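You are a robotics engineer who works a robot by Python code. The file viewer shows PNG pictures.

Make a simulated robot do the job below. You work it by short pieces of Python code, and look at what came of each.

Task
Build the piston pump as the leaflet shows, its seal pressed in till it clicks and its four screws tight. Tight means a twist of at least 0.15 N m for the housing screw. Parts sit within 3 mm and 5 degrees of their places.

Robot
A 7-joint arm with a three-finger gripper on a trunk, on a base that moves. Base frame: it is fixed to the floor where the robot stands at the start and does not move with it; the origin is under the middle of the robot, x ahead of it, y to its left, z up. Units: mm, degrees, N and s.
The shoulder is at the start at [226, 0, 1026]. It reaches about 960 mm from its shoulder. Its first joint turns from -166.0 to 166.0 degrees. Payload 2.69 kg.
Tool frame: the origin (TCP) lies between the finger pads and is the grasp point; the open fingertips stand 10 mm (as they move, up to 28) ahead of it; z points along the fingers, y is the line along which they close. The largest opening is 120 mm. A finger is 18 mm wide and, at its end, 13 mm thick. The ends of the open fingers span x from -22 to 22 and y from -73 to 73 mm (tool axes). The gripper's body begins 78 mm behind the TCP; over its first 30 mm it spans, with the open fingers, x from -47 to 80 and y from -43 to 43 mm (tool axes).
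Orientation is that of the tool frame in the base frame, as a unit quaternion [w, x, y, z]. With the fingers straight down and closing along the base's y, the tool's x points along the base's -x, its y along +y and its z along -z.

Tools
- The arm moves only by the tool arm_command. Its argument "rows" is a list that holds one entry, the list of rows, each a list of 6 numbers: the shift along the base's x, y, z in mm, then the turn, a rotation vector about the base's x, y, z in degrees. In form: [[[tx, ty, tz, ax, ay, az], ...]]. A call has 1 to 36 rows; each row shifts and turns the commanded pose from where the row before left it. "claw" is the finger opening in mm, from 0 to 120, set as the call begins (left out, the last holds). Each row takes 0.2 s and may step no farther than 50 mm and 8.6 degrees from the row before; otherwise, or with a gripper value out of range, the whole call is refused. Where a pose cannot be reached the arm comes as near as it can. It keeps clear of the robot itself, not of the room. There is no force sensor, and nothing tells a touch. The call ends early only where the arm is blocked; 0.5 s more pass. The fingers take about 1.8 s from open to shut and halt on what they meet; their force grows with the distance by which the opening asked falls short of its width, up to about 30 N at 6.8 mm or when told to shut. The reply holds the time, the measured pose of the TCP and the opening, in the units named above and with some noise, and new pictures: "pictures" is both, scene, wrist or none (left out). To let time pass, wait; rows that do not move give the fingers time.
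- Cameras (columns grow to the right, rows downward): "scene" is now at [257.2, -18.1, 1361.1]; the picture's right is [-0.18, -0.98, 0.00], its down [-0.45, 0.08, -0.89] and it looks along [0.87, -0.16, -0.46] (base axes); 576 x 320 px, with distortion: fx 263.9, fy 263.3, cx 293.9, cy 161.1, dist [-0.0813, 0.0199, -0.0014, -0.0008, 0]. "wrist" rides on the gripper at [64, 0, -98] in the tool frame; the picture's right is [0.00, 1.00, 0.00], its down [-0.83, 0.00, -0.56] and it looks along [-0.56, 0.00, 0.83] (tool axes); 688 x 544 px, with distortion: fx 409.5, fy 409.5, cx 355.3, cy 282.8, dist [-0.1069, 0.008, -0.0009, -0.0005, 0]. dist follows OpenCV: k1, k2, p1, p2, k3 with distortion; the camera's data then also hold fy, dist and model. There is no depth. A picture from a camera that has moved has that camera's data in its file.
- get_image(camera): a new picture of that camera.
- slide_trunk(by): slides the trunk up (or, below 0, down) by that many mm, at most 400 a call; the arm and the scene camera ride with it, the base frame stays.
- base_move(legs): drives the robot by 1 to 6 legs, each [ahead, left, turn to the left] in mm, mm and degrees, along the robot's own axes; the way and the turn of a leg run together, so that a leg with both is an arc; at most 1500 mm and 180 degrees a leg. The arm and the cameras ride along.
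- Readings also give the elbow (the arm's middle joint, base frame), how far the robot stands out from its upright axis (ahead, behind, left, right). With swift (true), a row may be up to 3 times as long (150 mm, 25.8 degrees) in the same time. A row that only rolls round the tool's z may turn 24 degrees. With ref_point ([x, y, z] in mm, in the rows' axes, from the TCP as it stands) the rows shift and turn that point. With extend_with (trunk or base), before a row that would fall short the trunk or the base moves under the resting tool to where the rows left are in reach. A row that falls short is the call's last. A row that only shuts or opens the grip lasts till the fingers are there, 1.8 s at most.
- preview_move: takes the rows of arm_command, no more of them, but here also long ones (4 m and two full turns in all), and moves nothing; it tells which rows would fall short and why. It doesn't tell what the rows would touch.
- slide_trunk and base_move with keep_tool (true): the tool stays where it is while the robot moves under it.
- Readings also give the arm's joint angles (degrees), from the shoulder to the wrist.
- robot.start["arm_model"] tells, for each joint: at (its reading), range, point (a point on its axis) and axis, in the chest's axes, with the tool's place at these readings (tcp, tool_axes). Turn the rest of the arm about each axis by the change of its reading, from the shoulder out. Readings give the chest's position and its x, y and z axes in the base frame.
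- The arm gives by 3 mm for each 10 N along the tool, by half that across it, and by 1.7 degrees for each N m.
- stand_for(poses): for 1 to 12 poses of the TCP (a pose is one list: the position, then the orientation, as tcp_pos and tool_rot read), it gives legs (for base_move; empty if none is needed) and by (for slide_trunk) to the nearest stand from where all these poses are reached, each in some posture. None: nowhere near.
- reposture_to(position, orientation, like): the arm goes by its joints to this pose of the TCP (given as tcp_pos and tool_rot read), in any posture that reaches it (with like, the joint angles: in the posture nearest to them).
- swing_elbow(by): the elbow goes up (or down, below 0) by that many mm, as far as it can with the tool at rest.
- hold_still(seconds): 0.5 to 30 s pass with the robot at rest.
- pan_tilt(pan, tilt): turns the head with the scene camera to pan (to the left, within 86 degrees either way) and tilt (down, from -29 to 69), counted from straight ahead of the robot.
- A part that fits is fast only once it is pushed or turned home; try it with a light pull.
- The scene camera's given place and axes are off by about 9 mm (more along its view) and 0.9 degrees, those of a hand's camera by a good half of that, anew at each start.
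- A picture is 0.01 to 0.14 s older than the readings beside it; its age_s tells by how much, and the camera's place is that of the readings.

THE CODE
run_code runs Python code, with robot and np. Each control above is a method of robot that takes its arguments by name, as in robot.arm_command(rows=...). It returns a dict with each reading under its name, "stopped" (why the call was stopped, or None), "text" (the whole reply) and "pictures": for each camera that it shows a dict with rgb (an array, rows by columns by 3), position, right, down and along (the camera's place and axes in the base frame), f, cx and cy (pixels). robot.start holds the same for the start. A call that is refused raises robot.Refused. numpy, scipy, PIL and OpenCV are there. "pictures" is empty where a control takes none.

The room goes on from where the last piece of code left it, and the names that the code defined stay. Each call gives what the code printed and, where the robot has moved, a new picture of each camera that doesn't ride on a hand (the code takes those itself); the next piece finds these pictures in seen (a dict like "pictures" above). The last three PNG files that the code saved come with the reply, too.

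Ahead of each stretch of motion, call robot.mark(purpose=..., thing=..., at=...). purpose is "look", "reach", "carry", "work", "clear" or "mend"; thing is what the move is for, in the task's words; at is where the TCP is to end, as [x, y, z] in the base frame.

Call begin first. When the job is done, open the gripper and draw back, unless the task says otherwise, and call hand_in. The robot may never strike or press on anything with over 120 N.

Request:
begin()

```text
The code runs in /workdir/runs/start0.
t: 0.0
tcp_pos: [376.0, -533.9, 999.2]
tool_rot: [0.0, 0.001, 1.0, -0.001]
grip_width: 119.7
joint angles: [30.8, 110.7, 82.0, 81.1, -109.6, -100.5, -115.2]
elbow: [497.4, -203.0, 1159.9]
trunk travel left (down, up): [-603.0, 10.0]
robot x, y, heading: [1.2, -0.3, -0.1]
stands out: [567.0, 306.0, 306.0, 616.0]
chest position: [126.6, 1.2, 1027.1]
chest axes: [[1.0, 0.0, 0.0], [0.0, 1.0, 0.0], [0.0, 0.0, 1.0]]
head pan, tilt: [-10.1, 27.3]
at 0 s; pictures: scene
```

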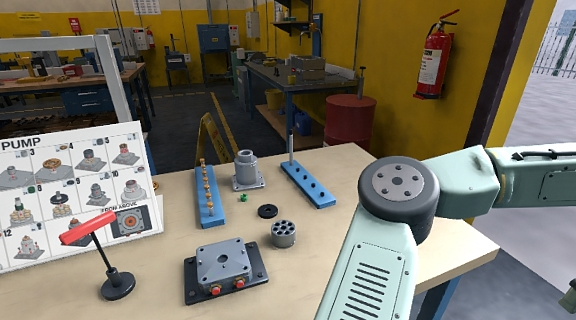

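```python
import numpy as np, cv2
from PIL import Image
print(robot.start.keys())
for k,v in robot.start.items():
    if k not in('pictures',): print(k, v)
print(robot.start['pictures'].keys())
p=robot.start['pictures']['scene']
print({k:v for k,v in p.items() if k!='rgb'})
Image.fromarray(p['rgb']).resize((1728,960),Image.LANCZOS).save('s0.png')
r=robot.get_image(camera='wrist')
print(r['text'])
w=r['pictures']['wrist']
print({k:v for k,v in w.items() if k!='rgb'})
Image.fromarray(w['rgb']).save('w0.png')
```

```text
dict_keys(['stopped', 'text', 't', 'tcp_pos', 'tool_rot', 'grip_width', 'joint angles', 'elbow', 'trunk travel left (down, up)', 'robot x, y, heading', 'stands out', 'chest position', 'chest axes', 'head pan, tilt', 'pictures', 'arm_model'])
stopped None
text t: 0.0
tcp_pos: [376.0, -533.9, 999.2]
tool_rot: [0.0, 0.001, 1.0, -0.001]
grip_width: 119.7
joint angles: [30.8, 110.7, 82.0, 81.1, -109.6, -100.5, -115.2]
elbow: [497.4, -203.0, 1159.9]
trunk travel left (down, up): [-603.0, 10.0]
robot x, y, heading: [1.2, -0.3, -0.1]
stands out: [567.0, 306.0, 306.0, 616.0]
chest position: [126.6, 1.2, 1027.1]
chest axes: [[1.0, 0.0, 0.0], [0.0, 1.0, 0.0], [0.0, 0.0, 1.0]]
head pan, tilt: [-10.1, 27.3]
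t 0.0
tcp_pos [376.0, -533.9, 999.2]
tool_rot [0.0, 0.001, 1.0, -0.001]
grip_width 119.7
joint angles [30.8, 110.7, 82.0, 81.1, -109.6, -100.5, -115.2]
elbow [497.4, -203.0, 1159.9]
trunk travel left (down, up) [-603.0, 10.0]
robot x, y, heading [1.2, -0.3, -0.1]
stands out [567.0, 306.0, 306.0, 616.0]
chest position [126.6, 1.2, 1027.1]
chest axes [[1.0, 0.0, 0.0], [0.0, 1.0, 0.0], [0.0, 0.0, 1.0]]
head pan, tilt [-10.1, 27.3]
arm_model {'at': [30.81, 110.72, 82.04, 81.11, -109.58, -100.46, -115.2], 'range': [[-164.0, 164.0], [-66.0, 124.0], [-147.0, 147.0], [2.0, 147.0], [-164.0, 164.0], [-115.0, 115.0], [-172.0, 172.0]], 'point': [[100.0, 0.0, 100.0], [100.0, 0.0, 0.0], [186.8, -51.7, 38.2], [369.8, -201.6, 131.9], [352.6, -316.3, 164.6], [250.2, -534.0, 209.3], [250.1, -534.1, 139.3]], 'axis': [[0.0, 0.0, -1.0], [-0.5121, -0.8589, 0.0], [0.8034, -0.479, 0.3538], [0.23, -0.2984, -0.9263], [-0.4185, -0.8897, 0.1826], [-0.9049, 0.4256, 0.0], [-0.0004, -0.001, -1.0]], 'slides': [False, False, False, False, False, False, False], 'tcp': [250.1, -534.3, -26.1], 'tool_axes': [[-1.0, -0.0001, 0.0004], [-0.0001, 1.0, -0.001], [-0.0004, -0.001, -1.0]]}
dict_keys(['scene', 'wrist'])
{'position': array([ 257.2,  -18.1, 1361.1]), 'right': array([-0.1756, -0.9845,  0.    ]), 'down': array([-0.4517,  0.0806, -0.8885]), 'along': array([ 0.8747, -0.1561, -0.4588]), 'f': 263.9, 'cx': 293.9, 'cy': 161.1, 'fy': 263.3, 'dist': array([-0.0813,  0.0199, -0.0014, -0.0008,  0.    ]), 'model': 'radial', 'age_s': 0.028}
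taken
{'position': array([ 311.6, -535.3, 1097.8]), 'right': array([-0.0043,  1.    , -0.003 ]), 'down': array([0.8305, 0.0053, 0.5571]), 'along': array([ 5.572e-01, -2.000e-04, -8.305e-01]), 'f': 409.5, 'cx': 355.3, 'cy': 282.8, 'fy': 409.5, 'dist': array([-0.1069,  0.008 , -0.0009, -0.0005,  0.    ]), 'model': 'radial', 'age_s': 0.047}
at 0 s; pictures: s0.png, w0.png
```

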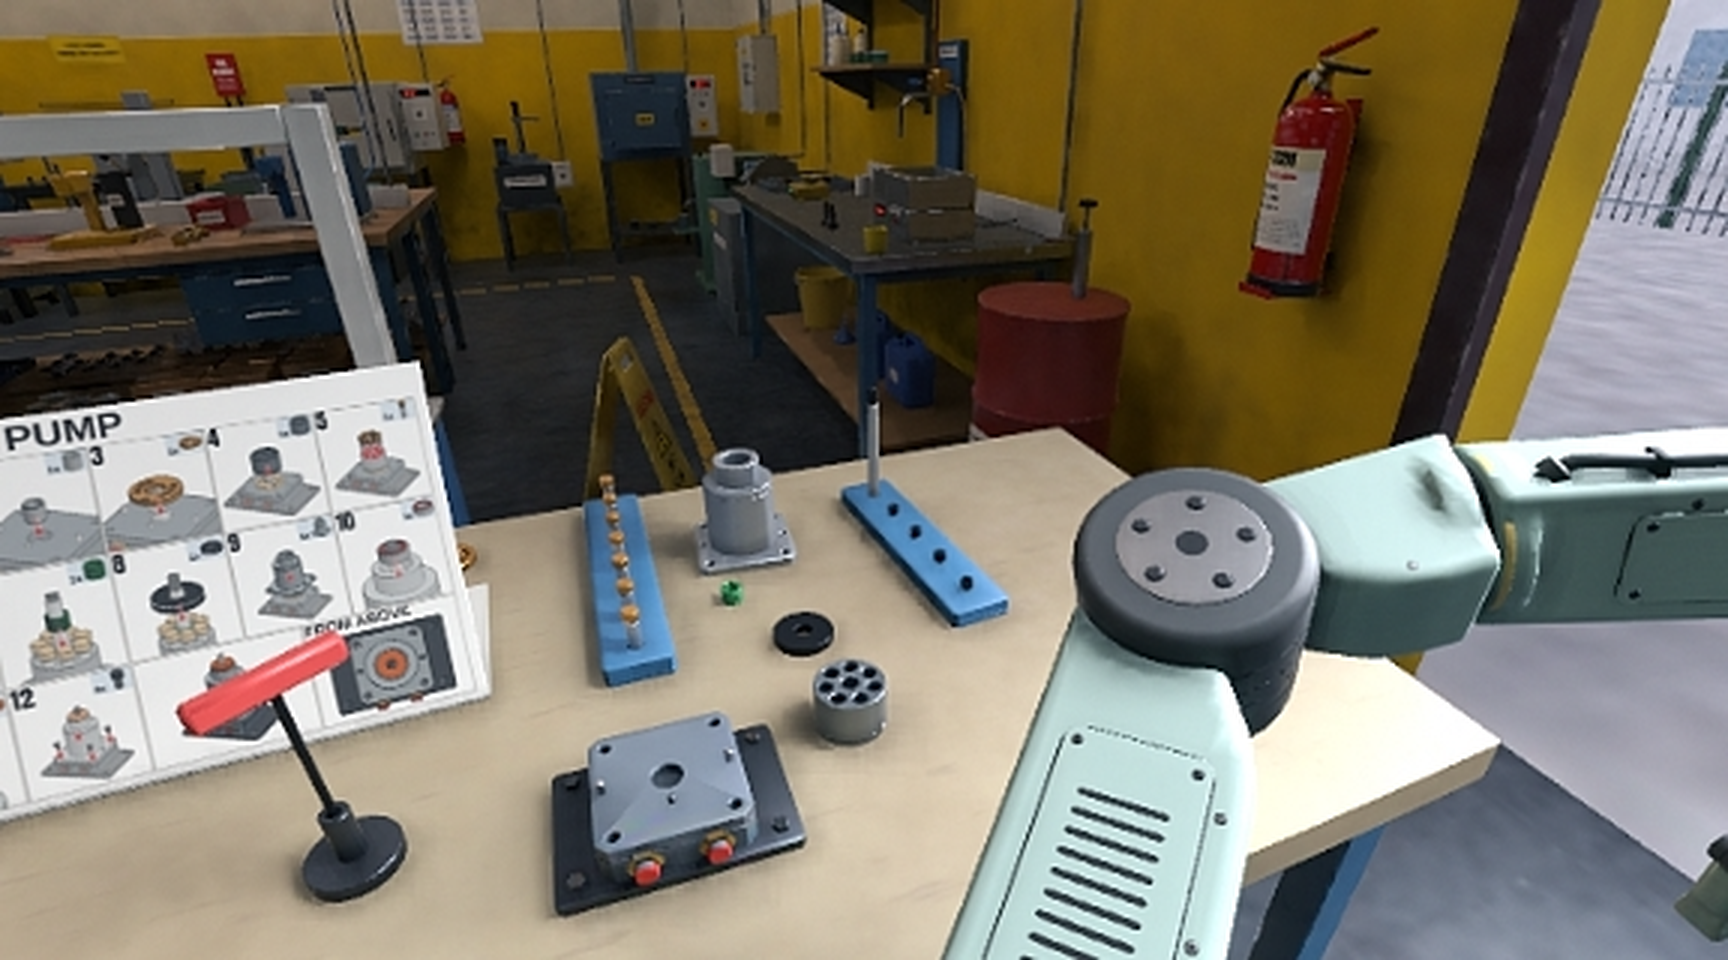

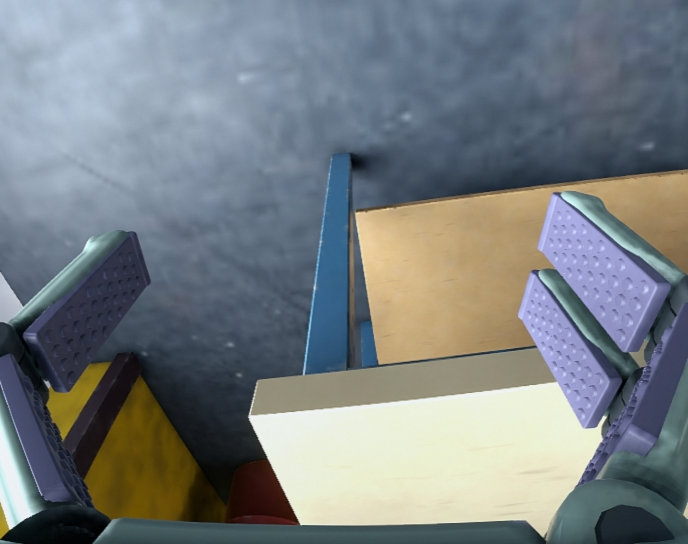

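```python
robot.mark(purpose="look", thing="leaflet", at=[376,-534,999])
r=robot.pan_tilt(pan=22,tilt=38)
print(r['text'])
p=r['pictures']['scene']; S1=p
print({k:v for k,v in p.items() if k!='rgb'})
Image.fromarray(p['rgb']).resize((1728,960),Image.LANCZOS).save('s1.png')
```

```text
t: 1.4
tcp_pos: [376.0, -533.9, 999.2]
tool_rot: [0.0, 0.001, 1.0, -0.001]
grip_width: 119.7
joint angles: [30.8, 110.7, 82.0, 81.1, -109.6, -100.5, -115.2]
elbow: [497.4, -203.0, 1159.9]
trunk travel left (down, up): [-603.0, 10.0]
robot x, y, heading: [1.2, -0.3, -0.1]
stands out: [567.0, 306.0, 306.0, 616.0]
chest position: [126.6, 1.2, 1027.1]
chest axes: [[1.0, 0.0, 0.0], [0.0, 1.0, 0.0], [0.0, 0.0, 1.0]]
head pan, tilt: [22.1, 37.9]
{'position': array([ 245.4,   36.2, 1342.6]), 'right': array([ 0.3761, -0.9266,  0.    ]), 'down': array([-0.5694, -0.2311, -0.7889]), 'along': array([ 0.731 ,  0.2967, -0.6145]), 'f': 263.9, 'cx': 293.9, 'cy': 161.1, 'fy': 263.3, 'dist': array([-0.0813,  0.0199, -0.0014, -0.0008,  0.    ]), 'model': 'radial', 'age_s': 0.026}
at 1 s; pictures: scene, s1.png
```

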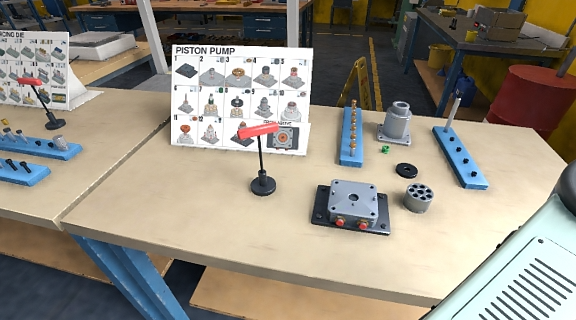

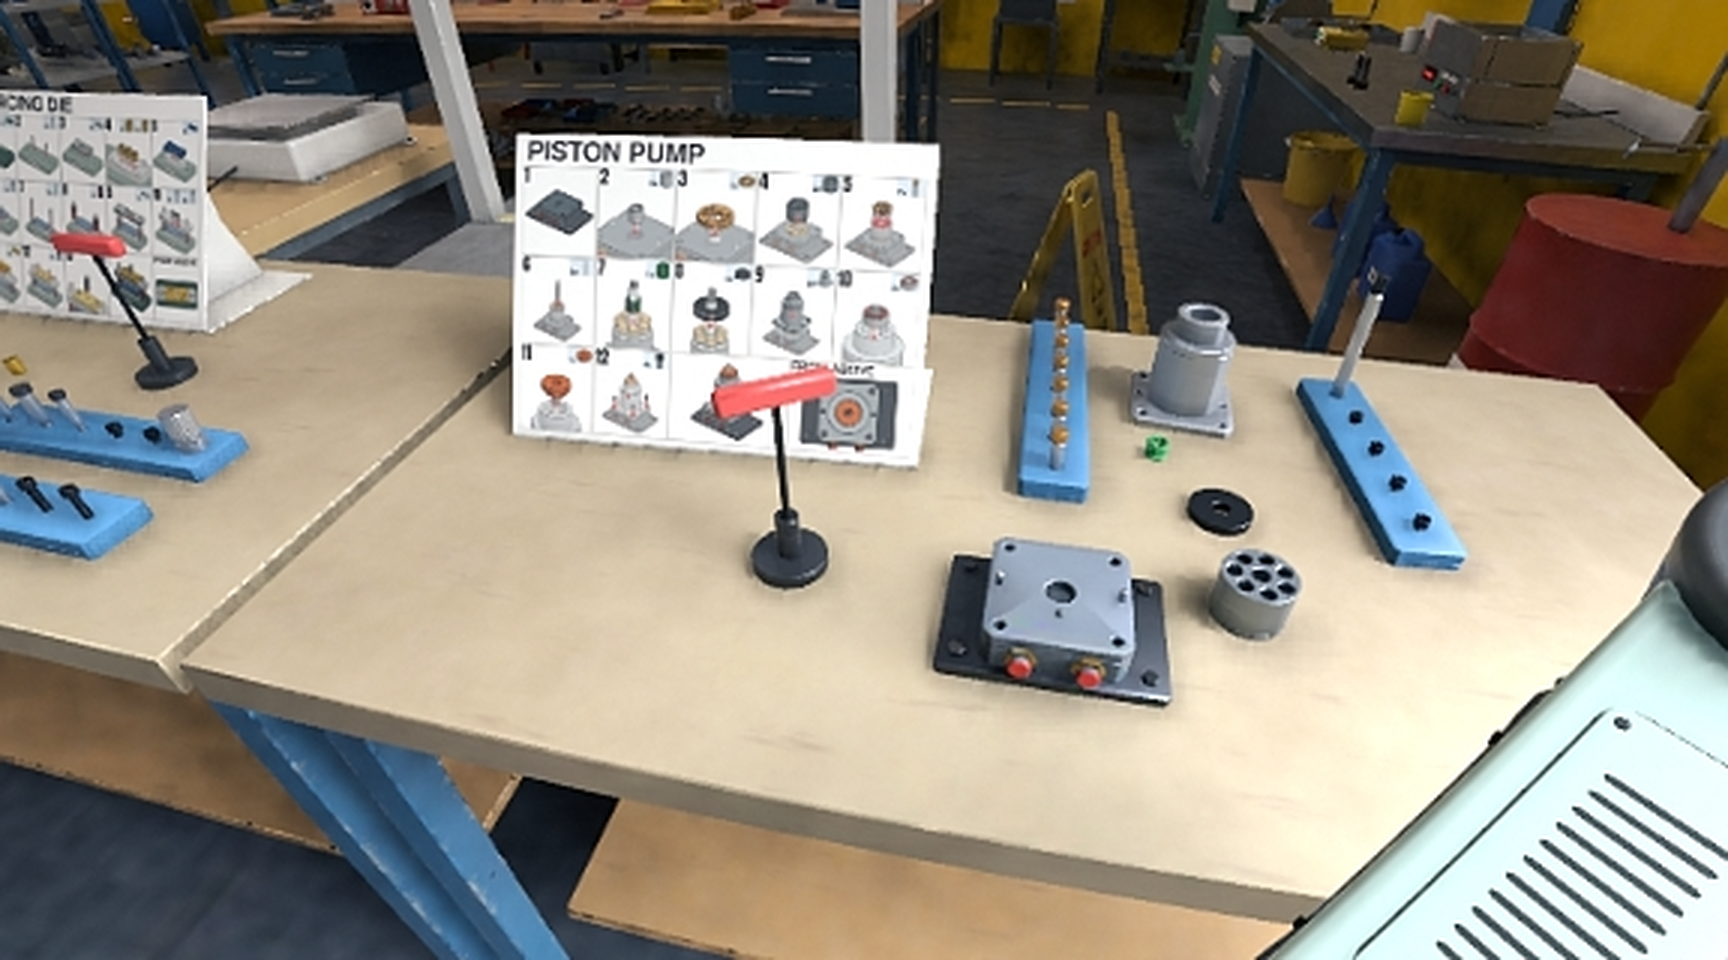

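```python
from scipy.spatial.transform import Rotation as Rot
S0=robot.start['pictures']['scene']
def Kd(p):
    return np.array([[p['f'],0,p['cx']],[0,p.get('fy',p['f']),p['cy']],[0,0,1.]]), np.array(p['dist'],float)
def Rc(p): # columns = cam axes in base
    R=np.stack([p['right'],p['down'],p['along']],1)
    U,_,Vt=np.linalg.svd(R); return U@Vt
def ray(p,uv):
    K,d=Kd(p)
    n=cv2.undistortPointsIter(np.array(uv,float).reshape(-1,1,2),K,d,None,None,(cv2.TERM_CRITERIA_COUNT|cv2.TERM_CRITERIA_EPS,50,1e-9)).reshape(-1,2)
    v=np.c_[n,np.ones(len(n))]@Rc(p).T
    v/=np.linalg.norm(v,axis=1)[:,None]
    return v[0] if np.ndim(uv)==1 else v
def proj(p,X):
    K,d=Kd(p); X=np.array(X,float)
    Y=(X.reshape(-1,3)-p['position'])@Rc(p)
    uv=cv2.projectPoints(Y,np.zeros(3),np.zeros(3),K,d)[0].reshape(-1,2)
    return uv[0] if X.ndim==1 else uv
def onz(p,uv,z):
    v=ray(p,uv); o=p['position']
    if v.ndim==1: return o+v*(z-o[2])/v[2]
    return o+v*((z-o[2])/v[:,2])[:,None]
def tri(obs):
    A=np.zeros((3,3));b=np.zeros(3)
    for p,uv in obs:
        v=ray(p,uv);M=np.eye(3)-np.outer(v,v);A+=M;b+=M@p['position']
    X=np.linalg.solve(A,b)
    return X,[np.round(proj(p,X)-np.array(uv),1) for p,uv in obs]
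np.set_printoptions(precision=2,suppress=True,linewidth=150)
f3=lambda a:(np.array(a,float)+0.5)/3-0.5
for n,a,b in [('basehole',(668,775),(1061,592)),('block',(850,682),(1262,575)),('swash',(803,631),(1221,509)),('green',(732,593),(1157,448)),('housing top',(736,459),(1204,315)),('keystand',(355,857),(790,556)),('tablecorner',(1059,428),(1598,386)),('leafTR',(419,362),(939,144)),('leafBR',(491,695),(918,466))]:
    print(n,tri([(S0,f3(a)),(S1,f3(b))]))
```

```text
basehole (array([716.41,  70.89, 880.05]), [array([-0.2, -0.4]), array([0.1, 0.4])])
block (array([805.36, -85.53, 874.83]), [array([-0.1, -0.2]), array([0. , 0.2])])
swash (array([930.29, -52.45, 841.7 ]), [array([-0.1, -0.2]), array([0. , 0.2])])
green (array([1013.8 ,   21.02,  841.88]), [array([-0.1, -0.3]), array([0.1, 0.3])])
housing top (array([1125.92,    4.92,  956.12]), [array([-0.1, -0.1]), array([0. , 0.2])])
keystand (array([702.12, 312.27, 845.91]), [array([-0.5, -0.9]), array([0.2, 0.9])])
tablecorner (array([1421.37, -531.57,  829.23]), [array([0.1, 0.3]), array([-0. , -0.4])])
leafTR (array([1018.68,  289.28, 1133.1 ]), [array([-0.5, -0.7]), array([0.2, 0.8])])
leafBR (array([878.39, 252.47, 844.23]), [array([-0.4, -0.6]), array([0.2, 0.7])])
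at 1 s; pictures: none, as the robot has not moved
```

```python
ZT=835
for n,p,a,z in [('front L corner',S1,(182,662),ZT),('front edge',S1,(1320,897),ZT),('front R corner',S0,(1499,738),ZT),('back R',S0,(1059,428),ZT),('back',S1,(940,317),ZT),('leafBL',S1,(513,433),ZT),('leafBR',S1,(918,466),ZT),
   ('pistonrack near L',S1,(1019,497),ZT),('pistonrack near R',S1,(1087,501),ZT),('pistonrack far',S1,(1058,322),ZT+15),('screwrack near',S1,(1430,568),ZT),('screwrack far',S1,(1325,380),ZT+15),('valve plate',S0,(462,556),ZT+3),
   ('baseplate FL',S1,(934,668),ZT),('baseplate FR',S1,(1170,706),ZT),('shelf corner',S1,(569,908),250),('shelf corner2',S1,(620,797),250)]:
    print(n,onz(p,f3(a),z))
W0=w
for n,a in [('tablecorner top',(249,416)),('edge',(555,383)),('corner bottom',(258,380))]:
    print(n,onz(W0,a,ZT))
print(tri([(S0,f3((1499,738))),(W0,(249,416))]))
print('leg foot',onz(W0,(341,155),0))
for z in (150,200,250,300): print('shelf',z,onz(W0,(356,211),z),onz(W0,(687,171),z),onz(S1,f3((569,908)),z))
# stack scene pictures for less noise
def stack(cam,n=8):
    ims=[robot.get_image(camera=cam)['pictures'][cam] for i in range(n)]
    p=dict(ims[-1]); p['rgb']=np.mean([i['rgb'].astype(float) for i in ims],0).round().astype(np.uint8)
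    for k in ('position','right','down','along'): p[k]=np.mean([i[k] for i in ims],0)
    return p
def crop(p,box,s,name):
    im=p['rgb'] if isinstance(p,dict) else p
    x0,y0,x1,y1=box
    Image.fromarray(im[y0:y1,x0:x1]).resize(((x1-x0)*s,(y1-y0)*s),Image.BICUBIC).save(name)
S1=stack('scene')
crop(S1,(165,40,320,160),9,'leaf.png')
```

```text
front L corner [397.67 737.61 835.  ]
front edge [ 553.9  -141.75  835.  ]
front R corner [ 655.12 -667.15  835.  ]
back R [1412.12 -526.67  835.  ]
back [1244.2   352.51  835.  ]
leafBL [777.56 714.38 835.  ]
leafBR [893.24 258.17 835.  ]
pistonrack near L [882.04 143.81 835.  ]
pistonrack near R [901.83  77.35 835.  ]
pistonrack far [1263.29  186.58  850.  ]
screwrack near [ 923.88 -250.02  835.  ]
screwrack far [1238.39 -161.69  850.  ]
valve plate [1153.33  354.88  838.  ]
baseplate FL [640.73 151.96 835.  ]
baseplate FR [672.55 -31.51 835.  ]
shelf corner [514.7  604.69 250.  ]
shelf corner2 [681.56 641.14 250.  ]
tablecorner top [ 651.46 -642.5   835.  ]
edge [ 602.92 -342.64  835.  ]
corner bottom [ 597.85 -625.74  835.  ]
(array([ 636.01, -638.48,  852.91]), [array([-0.3,  1.9]), array([-2.1,  5. ])])
leg foot [ 634.13 -575.72    0.  ]
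shelf 150 [ 731.28 -534.63  150.  ] [601.19 305.9  150.  ] [539.35 656.72 150.  ]
shelf 200 [ 709.14 -534.67  200.  ] [585.91 261.52 200.  ] [527.03 630.7  200.  ]
shelf 250 [ 687.  -534.7  250. ] [570.64 217.14 250.  ] [514.7  604.69 250.  ]
shelf 300 [ 664.86 -534.74  300.  ] [555.36 172.77 300.  ] [502.38 578.67 300.  ]
at 1 s; pictures: leaf.png
```

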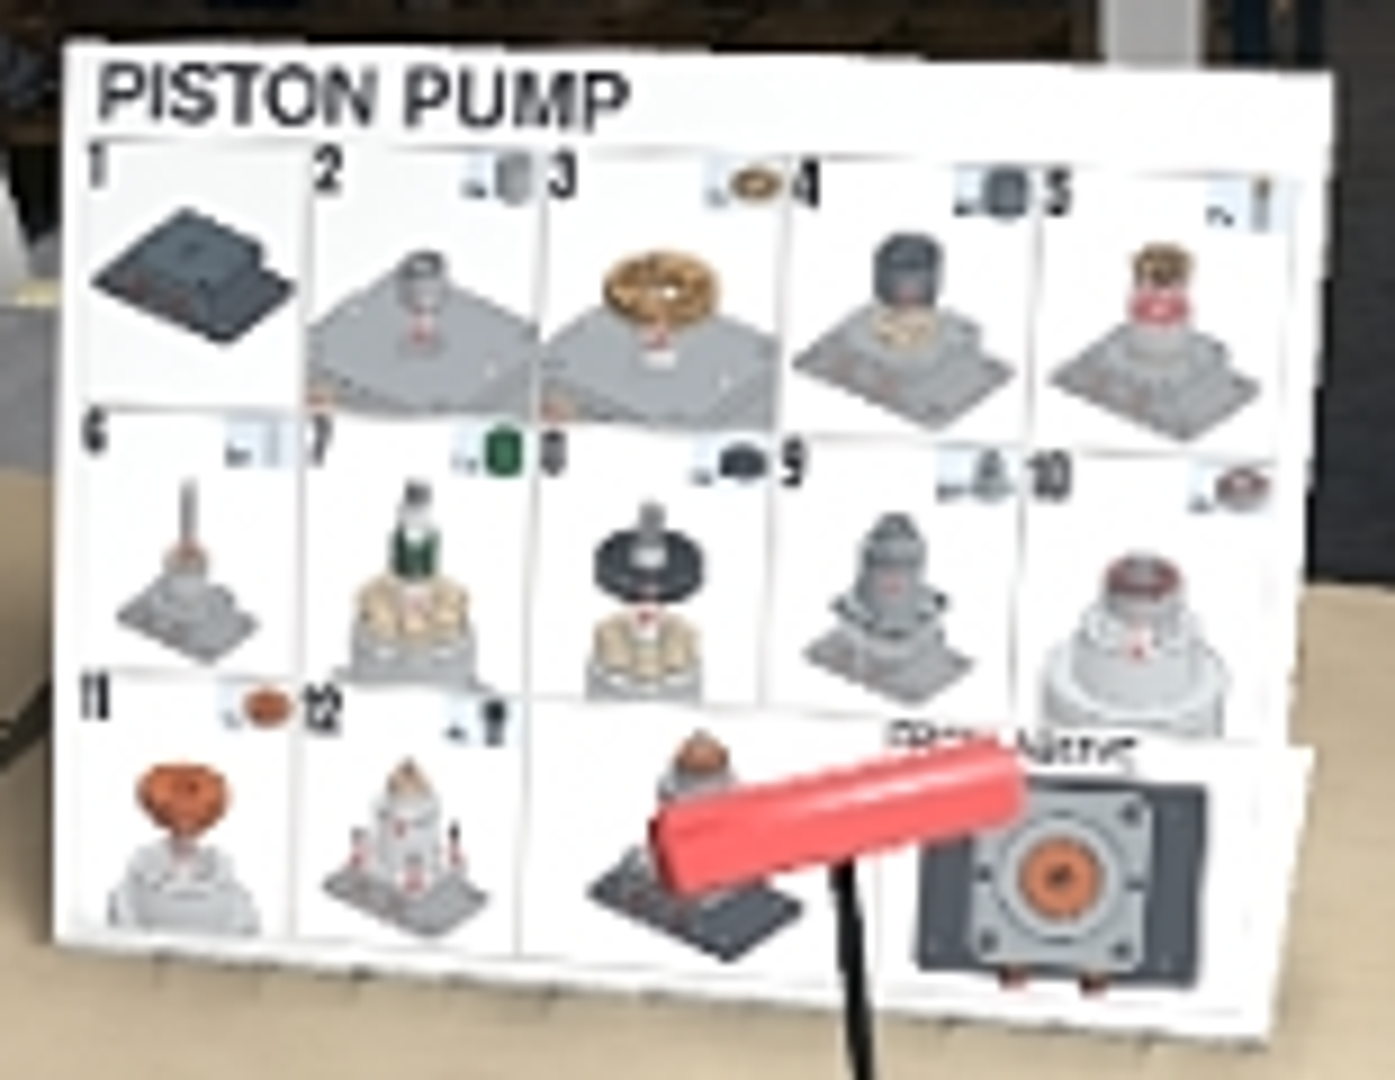

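```python
AM=robot.start['arm_model']
def fk(q,chest=None,chestR=np.eye(3)):
    R=np.eye(3);t=np.zeros(3);pts=[]
    for i in range(7):
        p=np.array(AM['point'][i]);a=np.array(AM['axis'][i]);a=a/np.linalg.norm(a)
        pts.append(R@p+t)
        Ri=Rot.from_rotvec(a*np.radians(q[i]-AM['at'][i])).as_matrix()
        t=R@(p-Ri@p)+t;R=R@Ri
    tcp=R@np.array(AM['tcp'])+t;T=R@np.array(AM['tool_axes']).T
    pts=np.array(pts)
    if chest is not None: return chestR@tcp+chest,chestR@T,pts@chestR.T+chest
    return tcp,T,pts
print(fk(np.zeros(7)))
print(fk([0,90,0,0,0,0,0]))
print(fk([0,90,0,90,0,0,0]))
DOWN=Rot.from_quat([0,1,0,0])
def q2R(q): return Rot.from_quat([q[1],q[2],q[3],q[0]])
def R2q(R):
    q=R.as_quat(); return [float(q[3]),float(q[0]),float(q[1]),float(q[2])]
def ori(yaw,pitch=0):
    # yaw about z (deg); pitch>0: fingers lean forward (away from camera side)
    return Rot.from_euler('z',yaw,degrees=True)*Rot.from_euler('y',-pitch,degrees=True)*DOWN
print(ori(0,30).as_matrix())
for P in ([1240,180,880],[716,71,900],[1153,355,850]):
    r=robot.stand_for(poses=[list(P)+R2q(ori(10))]); print(r['text'])
r=robot.stand_for(poses=[[1240,180,880]+R2q(ori(10)),[716,71,900]+R2q(ori(10)),[1153,355,850]+R2q(ori(10))]); print(r['text'])
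```

```text
(array([ 100.18,   -0.06, -955.29]), array([[-1., -0., -0.],
       [-0.,  1.,  0.],
       [ 0.,  0., -1.]]), array([[ 100.  ,    0.  ,  100.  ],
       [ 100.  ,    0.  ,    0.  ],
       [  99.98,    0.05, -108.01],
       [ 135.36,    0.02, -359.98],
       [ 100.04,    0.04, -475.19],
       [ 100.06,    0.02, -719.89],
       [ 100.12,   -0.03, -789.89]]))
(array([1055.29,    0.03,    0.18]), array([[-0., -0.,  1.],
       [ 0.,  1.,  0.],
       [-1.,  0., -0.]]), array([[100.  ,   0.  , 100.  ],
       [100.  ,   0.  ,   0.  ],
       [208.01,   0.06,  -0.02],
       [459.98,   0.05,  35.36],
       [575.19,   0.08,   0.04],
       [819.89,   0.09,   0.06],
       [889.89,   0.04,   0.12]]))
(array([495.15,  -0.  , 630.67]), array([[ 1., -0.,  0.],
       [ 0.,  1.,  0.],
       [-0., -0.,  1.]]), array([[100.  ,   0.  , 100.  ],
       [100.  ,   0.  ,   0.  ],
       [208.01,   0.06,  -0.02],
       [459.98,   0.05,  35.36],
       [495.29,   0.08, 150.57],
       [495.27,   0.07, 395.27],
       [495.22,   0.02, 465.27]]))
[[-0.87  0.    0.5 ]
 [ 0.    1.    0.  ]
 [-0.5   0.   -0.87]]
legs: None
by: None
legs: []
by: 0.0
legs: None
by: None
legs: None
by: None
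at 1 s; pictures: scene
```

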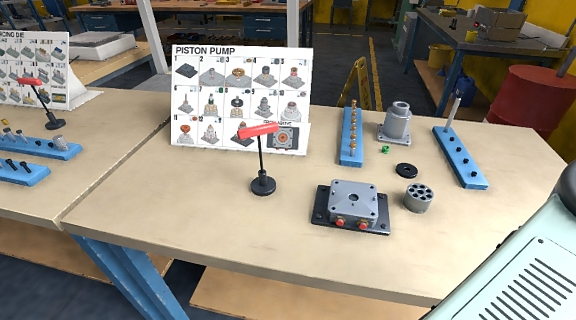

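```python
TH=10.4
U=np.array([np.cos(np.radians(TH)),np.sin(np.radians(TH)),0]);V=np.array([-U[1],U[0],0]);Z=np.array([0,0,1.])
def uv2b(u,v,z): return u*U+v*V+z*Z
def b2uv(P): P=np.array(P,float); return np.array([P@U,P@V,P[2]])
for pit in (0,15,30):
  for u in (900,950,1000,1050,1100,1150,1200,1250):
    r=robot.stand_for(poses=[list(uv2b(u,-50,880))+R2q(ori(10,pit))]); print(pit,u,r['text'].replace('\n',' '))
```

```text
0 900 legs: [[150.0, 0.0, 0.0]] by: 0.0
0 950 legs: [[150.0, 75.0, 0.0]] by: 0.0
0 1000 legs: [[225.0, 0.0, 0.0]] by: 0.0
0 1050 legs: [[300.0, -75.0, 0.0]] by: 0.0
0 1100 legs: [[300.0, -75.0, 0.0]] by: 0.0
0 1150 legs: [[300.0, -75.0, 0.0]] by: 0.0
0 1200 legs: None by: None
0 1250 legs: None by: None
15 900 legs: [[75.0, 0.0, 0.0]] by: 0.0
15 950 legs: [[150.0, 0.0, 0.0]] by: 0.0
15 1000 legs: [[150.0, 0.0, 0.0]] by: 0.0
15 1050 legs: [[225.0, 0.0, 0.0]] by: 0.0
15 1100 legs: [[300.0, -75.0, 0.0]] by: 0.0
15 1150 legs: [[300.0, -75.0, 0.0]] by: 0.0
15 1200 legs: [[300.0, -75.0, 0.0]] by: 0.0
15 1250 legs: None by: None
30 900 legs: [] by: 0.0
30 950 legs: [[75.0, 0.0, 0.0]] by: 0.0
30 1000 legs: [[75.0, 75.0, 0.0]] by: 0.0
30 1050 legs: [[150.0, 0.0, 0.0]] by: 0.0
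30 1100 legs: [[225.0, 0.0, 0.0]] by: 0.0
30 1150 legs: [[225.0, 75.0, 0.0]] by: 0.0
30 1200 legs: [[300.0, -75.0, 0.0]] by: 0.0
30 1250 legs: [[300.0, -75.0, 0.0]] by: 0.0
at 1 s; pictures: scene
```

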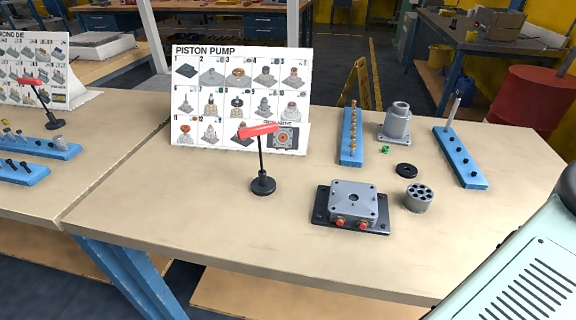

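```python
robot.mark(purpose="look", thing="bench edge", at=[376,-534,999])
r=robot.pan_tilt(pan=22,tilt=69)
S2=stack('scene',4)
print({k:v for k,v in S2.items() if k!='rgb'})
Image.fromarray(S2['rgb']).resize((1728,960),Image.LANCZOS).save('s2.png')
```

```text
{'position': array([ 212.2,   22.8, 1299.4]), 'right': array([ 0.38, -0.93,  0.  ]), 'down': array([-0.86, -0.35, -0.36]), 'along': array([ 0.34,  0.14, -0.93]), 'f': 263.9, 'cx': 293.9, 'cy': 161.1, 'fy': 263.3, 'dist': array([-0.08,  0.02, -0.  , -0.  ,  0.  ]), 'model': 'radial', 'age_s': 0.047}
at 3 s; pictures: scene, s2.png
```

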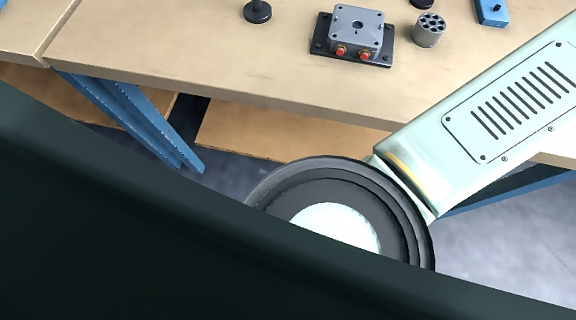

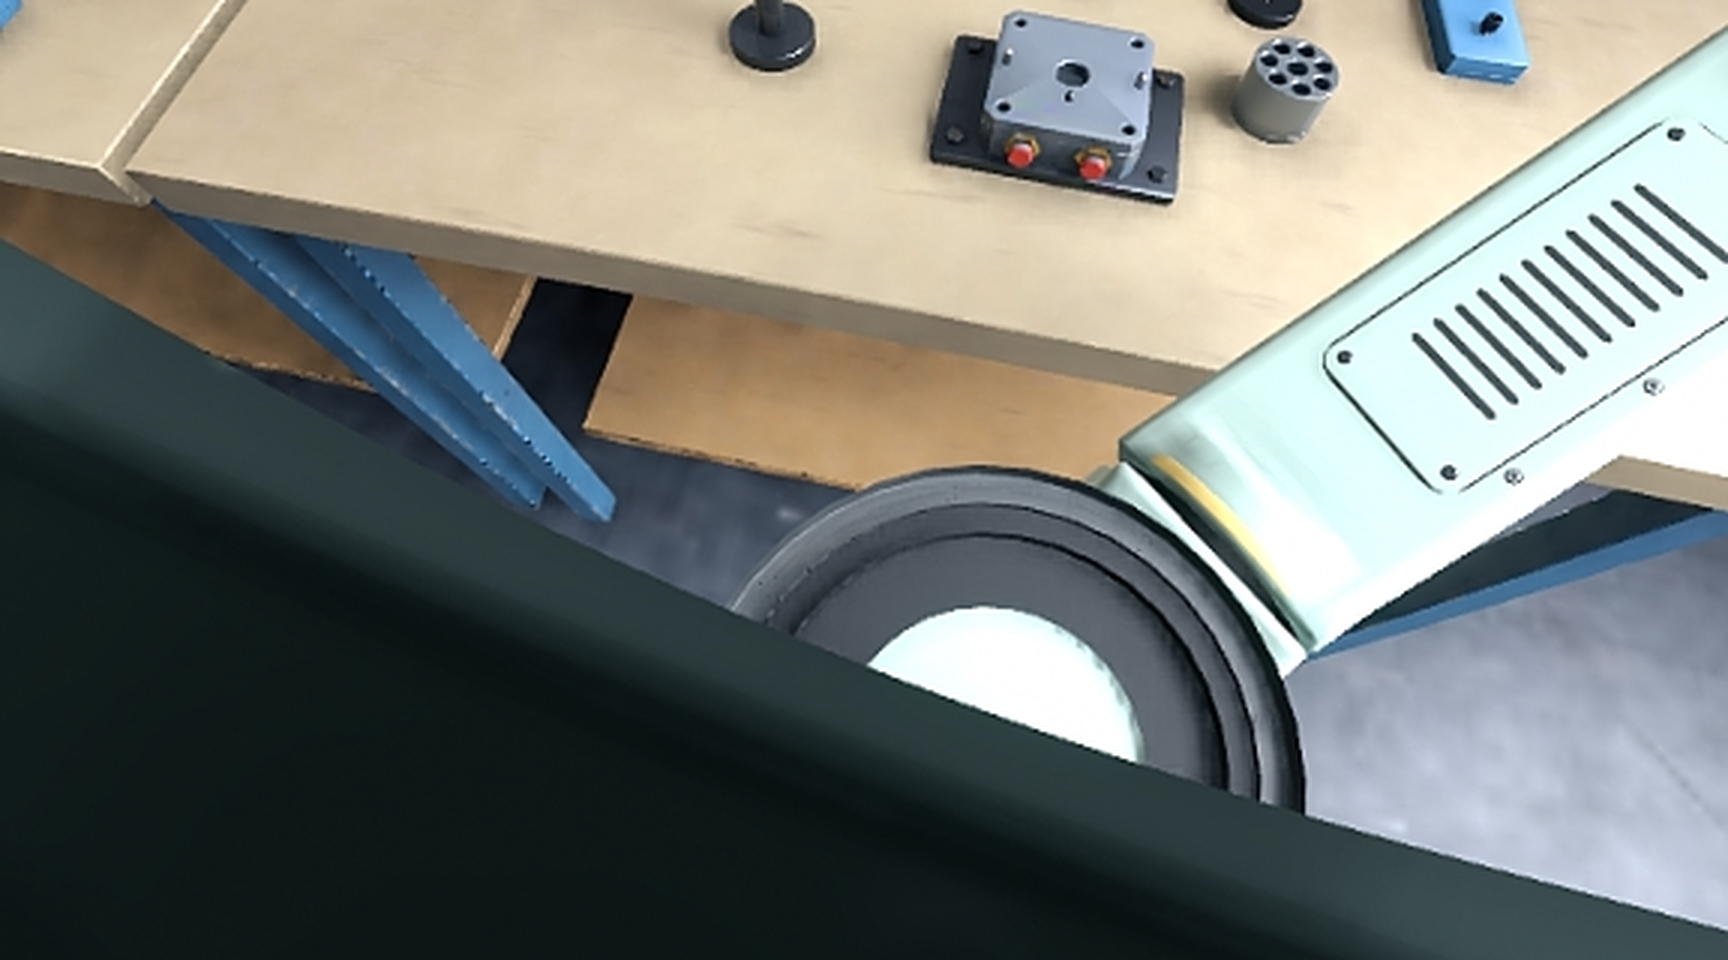

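```python
print(tri([(S1,f3((569,908))),(S2,f3((585,428)))]))
print(tri([(S1,f3((182,662))),(S2,f3((127,171)))]))
print(tri([(S1,f3((1061,592))),(S2,f3((1072,73))),(S0,f3((668,775)))]))
for z in (100,150,200,250,300,350): print(z,b2uv(onz(W0,(356,211),z)),b2uv(onz(W0,(687,171),z)),b2uv(onz(S2,f3((585,428)),z)),b2uv(onz(S2,f3((850,488)),z)))
for z in (830,840,850,860): print(z,b2uv(onz(W0,(249,416),z)),b2uv(onz(W0,(555,383),z)),b2uv(onz(S2,f3((127,171)),z)),b2uv(onz(S2,f3((1225,370)),z)),b2uv(onz(S0,f3((1499,738)),z)))
print(b2uv(onz(S2,f3((608,521)),0)),b2uv(onz(W0,(350,155),0)))
```

```text
(array([481.76, 549.74, 363.85]), [array([-1.8,  0.7]), array([ 1.5, -0.7])])
(array([372.76, 634.65, 911.43]), [array([-1.6,  0.3]), array([ 1.7, -0.3])])
(array([714.55,  72.82, 882.29]), [array([-0.7,  0.1]), array([1.8, 0.8]), array([-1.2, -0.3])])
100 [ 644.53 -661.82  100.  ] [669.57 233.23 100.  ] [669.56 592.78 100.  ] [654.45 129.71 100.  ]
150 [ 622.75 -657.86  150.  ] [646.53 192.34 150.  ] [650.52 567.4  150.  ] [636.04 123.64 150.  ]
200 [ 600.97 -653.9   200.  ] [623.5  151.45 200.  ] [631.48 542.03 200.  ] [617.63 117.57 200.  ]
250 [ 579.19 -649.93  250.  ] [600.46 110.57 250.  ] [612.44 516.66 250.  ] [599.22 111.5  250.  ]
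300 [ 557.4  -645.97  300.  ] [577.42  69.68 300.  ] [593.4  491.28 300.  ] [580.81 105.43 300.  ]
350 [ 535.62 -642.01  350.  ] [554.39  28.79 350.  ] [574.36 465.91 350.  ] [562.4   99.36 350.  ]
830 [ 530.77 -752.72  830.  ] [ 537.27 -443.24  830.  ] [535.91 680.95 830.  ] [ 522.57 -191.97  830.  ] [ 526.54 -781.2   830.  ]
840 [ 518.79 -746.37  840.  ] [ 525.05 -448.45  840.  ] [529.03 666.1  840.  ] [ 515.97 -188.22  840.  ] [ 521.32 -767.7   840.  ]
850 [ 506.8  -740.03  850.  ] [ 512.82 -453.66  850.  ] [522.14 651.26 850.  ] [ 509.37 -184.47  850.  ] [ 516.11 -754.2   850.  ]
860 [ 494.82 -733.68  860.  ] [ 500.59 -458.87  860.  ] [515.26 636.41 860.  ] [ 502.77 -180.71  860.  ] [ 510.9 -740.7  860. ]
[544.77 542.61   0.  ] [ 524.07 -656.88    0.  ]
at 3 s; pictures: none, as the robot has not moved
```

```python
print('post',b2uv(onz(W0,(130,355),0)))
def leg_to(u,v,head,cur):
    d=uv2b(u,v,0)[:2]-np.array(cur[:2]); th=np.radians(head-cur[2]); a=-np.radians(cur[2])-th/2
    s=1 if abs(th)<1e-6 else np.sin(th/2)/(th/2)
    e=np.array([[np.cos(a),-np.sin(a)],[np.sin(a),np.cos(a)]])@d/s
    return [float(e[0]),float(e[1]),float(np.degrees(th))]
leg=leg_to(265,-260,TH,r['robot x, y, heading']);print(leg)
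robot.mark(purpose="reach", thing="pump parts on the bench", at=list(uv2b(265+376,-260-534,999)))
r=robot.base_move(legs=[leg]);print(r['text'])
print(b2uv(list(r['robot x, y, heading'][:2])+[0]))
r=robot.pan_tilt(pan=22,tilt=42)
S3=stack('scene',6)
print({k:v for k,v in S3.items() if k!='rgb'})
Image.fromarray(S3['rgb']).resize((1728,960),Image.LANCZOS).save('s3.png')
```

```text
post [ 1112.36 -1624.78     0.  ]
[286.9118175707844, -234.58296980497252, 10.5]
t: 5.5
tcp_pos: [773.6, -662.1, 999.3]
tool_rot: [0.0, -0.094, 0.996, -0.001]
grip_width: 119.7
joint angles: [30.8, 110.7, 82.0, 81.1, -109.6, -100.5, -115.2]
elbow: [828.1, -314.3, 1159.2]
trunk travel left (down, up): [-603.0, 10.0]
robot x, y, heading: [304.4, -204.2, 11.0]
stands out: [567.0, 306.0, 306.0, 616.0]
chest position: [430.3, -182.8, 1026.4]
chest axes: [[0.9826, 0.1857, -0.0002], [-0.1857, 0.9826, 0.0001], [0.0002, -0.0001, 1.0]]
head pan, tilt: [22.1, 68.7]
[ 262.54 -255.8     0.  ]
{'position': array([ 536.9, -126.9, 1335.8]), 'right': array([ 0.54, -0.84,  0.  ]), 'down': array([-0.56, -0.36, -0.74]), 'along': array([ 0.62,  0.4 , -0.67]), 'f': 263.9, 'cx': 293.9, 'cy': 161.1, 'fy': 263.3, 'dist': array([-0.08,  0.02, -0.  , -0.  ,  0.  ]), 'model': 'radial', 'age_s': 0.037}
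at 7 s; pictures: scene, s3.png
```

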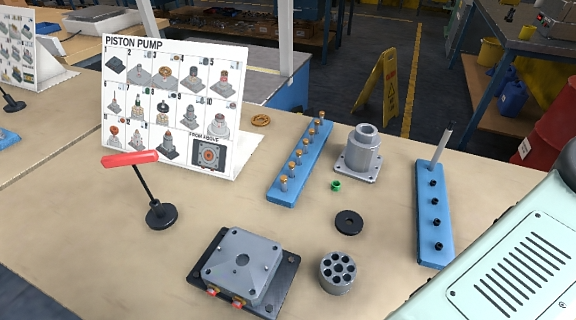

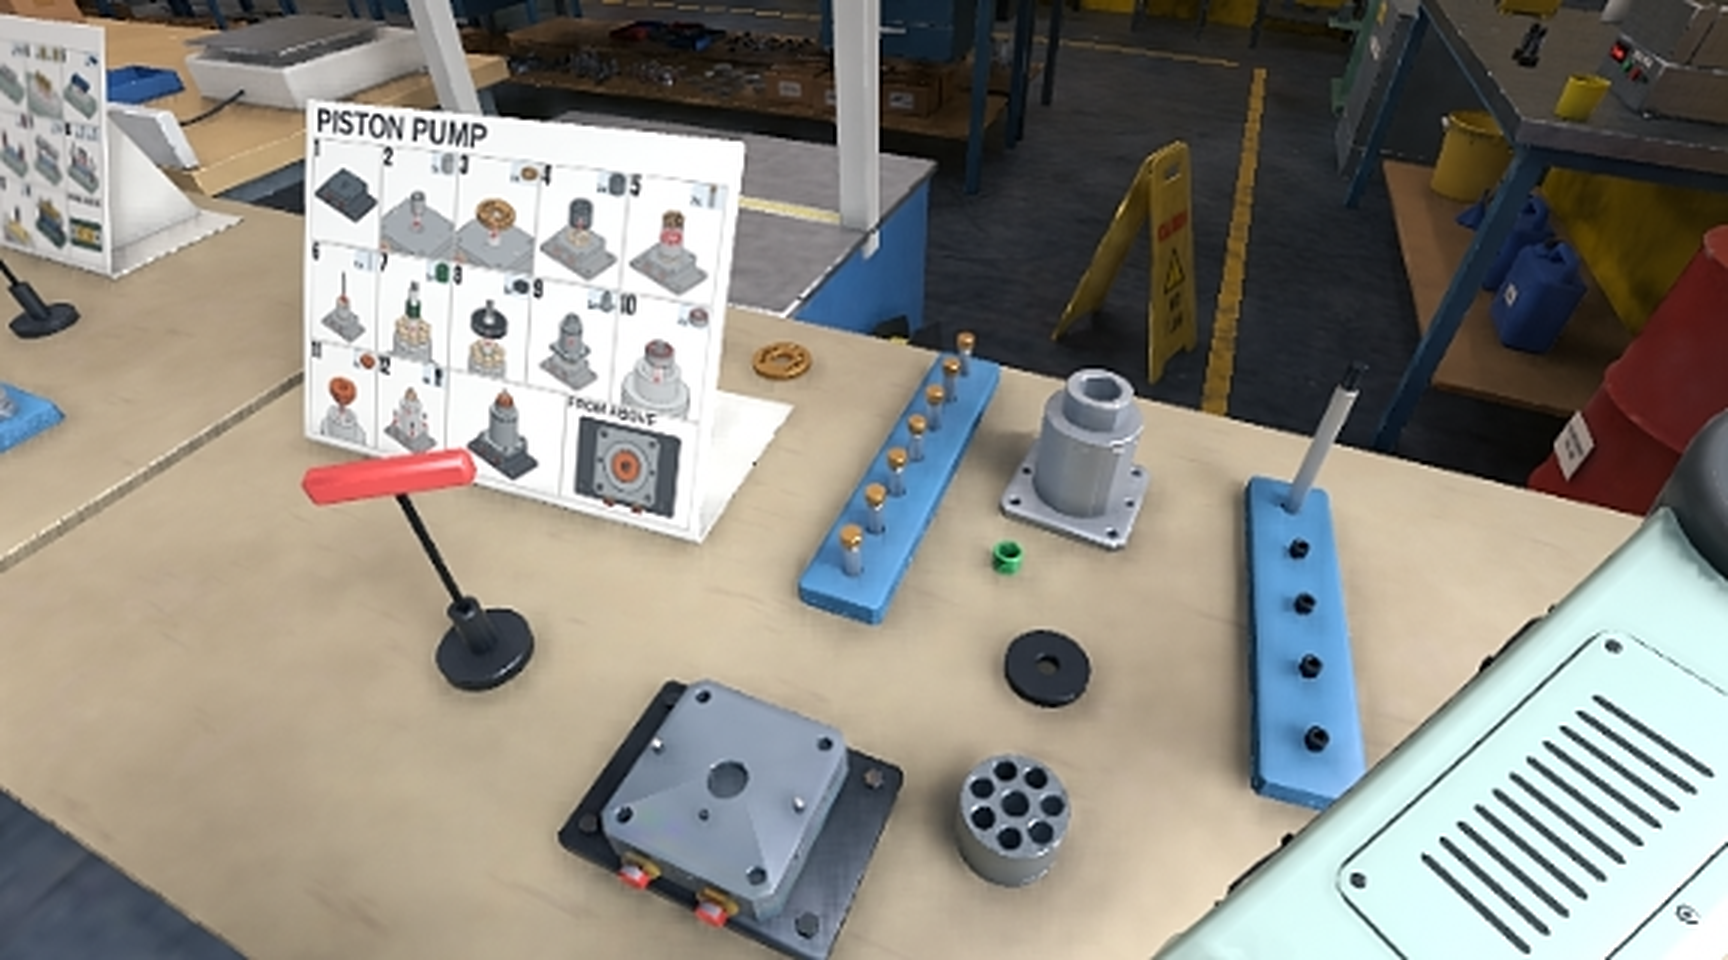

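```python
import pickle
LOG=[]  # wrist pictures with tool poses
class St: pass
st=St(); st.r=r
def upd(r):
    st.r=r; st.p=np.array(r['tcp_pos'],float); st.R=q2R(r['tool_rot']); st.q=np.array(r['joint angles']); st.w=r['grip_width']
upd(r); st.cp=st.p.copy(); st.cR=st.R
def show(r=None):
    r=r or st.r
    e=(q2R(r['tool_rot'])*DOWN.inv()).as_euler('ZYX',degrees=True)
    print('t',r['t'],'tcp uv',b2uv(r['tcp_pos']),'yaw-TH,pitch,roll',np.array([e[0]-TH,-e[1],e[2]]),'w',r['grip_width'],'q',r['joint angles'],'elbow',b2uv(r['elbow']).round(),'trunk',r['trunk travel left (down, up)'],'stopped',r['stopped'])
def O(yaw=0,pitch=0): return ori(TH+yaw,pitch)
def mkrows(way,p0=None,R0=None,step=40,astep=7.5,ease=True):
    # way: list of (pos_base,Rot); corners are rounded; returns rows
    p0=st.cp if p0 is None else p0; R0=st.cR if R0 is None else R0
    P=[np.array(p0,float)]+[np.array(a,float) for a,_ in way]; Rs=[R0]+[b for _,b in way]
    L=[max(np.linalg.norm(P[i+1]-P[i])/step,np.degrees((Rs[i+1]*Rs[i].inv()).magnitude())/astep,1e-6) for i in range(len(way))]
    S=np.r_[0,np.cumsum(L)]; T=S[-1]
    if ease and T>1.2:
        n=int(np.ceil(T+1)); wgt=np.ones(n); wgt[0]=0.6; wgt[-1]=0.4
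    else:
        n=int(np.ceil(T-1e-9)) or 1; wgt=np.ones(n)
    s=np.cumsum(wgt)/wgt.sum()*T
    rows=[];pp=P[0];Rp=Rs[0]
    for x in s:
        i=min(np.searchsorted(S,x-1e-9)-1,len(way)-1); i=max(i,0); f=(x-S[i])/L[i]
        p=P[i]+f*(P[i+1]-P[i]); R=Rot.from_rotvec((Rs[i+1]*Rs[i].inv()).as_rotvec()*f)*Rs[i]
        rows.append([float(v) for v in np.r_[p-pp,np.degrees((R*Rp.inv()).as_rotvec())]]); pp=p;Rp=R
    return rows
def send(rows,claw=None,**kw):
    for i in range(0,len(rows),36):
        part=rows[i:i+36]
        a=dict(rows=[part],**kw)
        if claw is not None and i==0: a['claw']=float(claw)
        r=robot.arm_command(**a); upd(r)
        for x in part:
            st.cp=st.cp+np.array(x[:3]); st.cR=Rot.from_rotvec(np.radians(x[3:]))*st.cR
        if r['stopped']:
            print('STOPPED',r['text']); st.cp=st.p.copy(); st.cR=st.R; break
    return r
def go(way,claw=None,step=40,astep=7.5,quiet=False,**kw):
    way=[(uv2b(*p),R) for p,R in way]
    r=send(mkrows(way,step=step,astep=astep),claw,**kw)
    if not quiet: show(); print('   err to cmd',b2uv(st.p-st.cp),np.degrees((st.R*st.cR.inv()).as_rotvec()))
    return r
def prev(way,step=40):
    rows=mkrows([(uv2b(*p),R) for p,R in way],step=step)
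    if len(rows)>36: rows=mkrows([(uv2b(*p),R) for p,R in way],step=step*2.5,astep=20)
    r=robot.preview_move(rows=[rows]); print(len(rows),r['text'])
def wpic(name=None,n=3):
    p=stack('wrist',n); p['tp']=st.p.copy(); p['tR']=st.R.as_matrix(); p['w']=st.w; p['q']=st.q.copy(); p['t']=st.r['t']; p['id']=len(LOG)
    LOG.append(p)
    if name: Image.fromarray(p['rgb'][::-1,::-1]).resize((1376,1088),Image.BICUBIC).save(name)
    return p
prev([((700,-470,1130),O(0,0)),((740,-130,1150),O(0,0)),((735,225,1147),O(24,29))])
robot.mark(purpose="look", thing="leaflet and parts", at=list(uv2b(700,-470,1130)))
go([((700,-470,1130),O(0,0))])
p=wpic('w1.png')
print({k:v for k,v in p.items() if k!='rgb'})
```

```text
28 would fall short: row 16, 17, 18, 19, 20, 21, 22, 23, 24, 25, 26, 27, 28 (row 16: the arm would meet the robot's body; short by 12.0 mm and 0.0 degrees; another posture of the arm reaches the last pose; with extend_with the robot looks for a place from which the rows are in reach)
t 9.2 tcp uv [ 700.69 -468.79 1130.2 ] yaw-TH,pitch,roll [-0.19 -0.03 -0.34] w 119.7 q [-20.4, 113.2, 46.0, 113.8, -133.0, -115.0, -112.6] elbow [ 799. -166. 1191.] trunk [-603.0, 10.0] stopped None
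   err to cmd [0.69 1.21 0.2 ] [-0.34 -0.03 -0.19]
{'position': array([ 711.5, -347.9, 1228.6]), 'right': array([-0.18,  0.98, -0.01]), 'down': array([0.82, 0.16, 0.56]), 'along': array([ 0.55,  0.1 , -0.83]), 'f': 409.5, 'cx': 355.3, 'cy': 282.8, 'fy': 409.5, 'dist': array([-0.11,  0.01, -0.  , -0.  ,  0.  ]), 'model': 'radial', 'age_s': 0.036, 'tp': array([ 773.8, -334.6, 1130.2]), 'tR': array([[-0.98, -0.18,  0.  ],
       [-0.18,  0.98, -0.01],
       [ 0.  , -0.01, -1.  ]]), 'w': 119.7, 'q': array([ -20.4,  113.2,   46. ,  113.8, -133. , -115. , -112.6]), 't': 9.2, 'id': 0}
at 9 s; pictures: scene, w1.png
```

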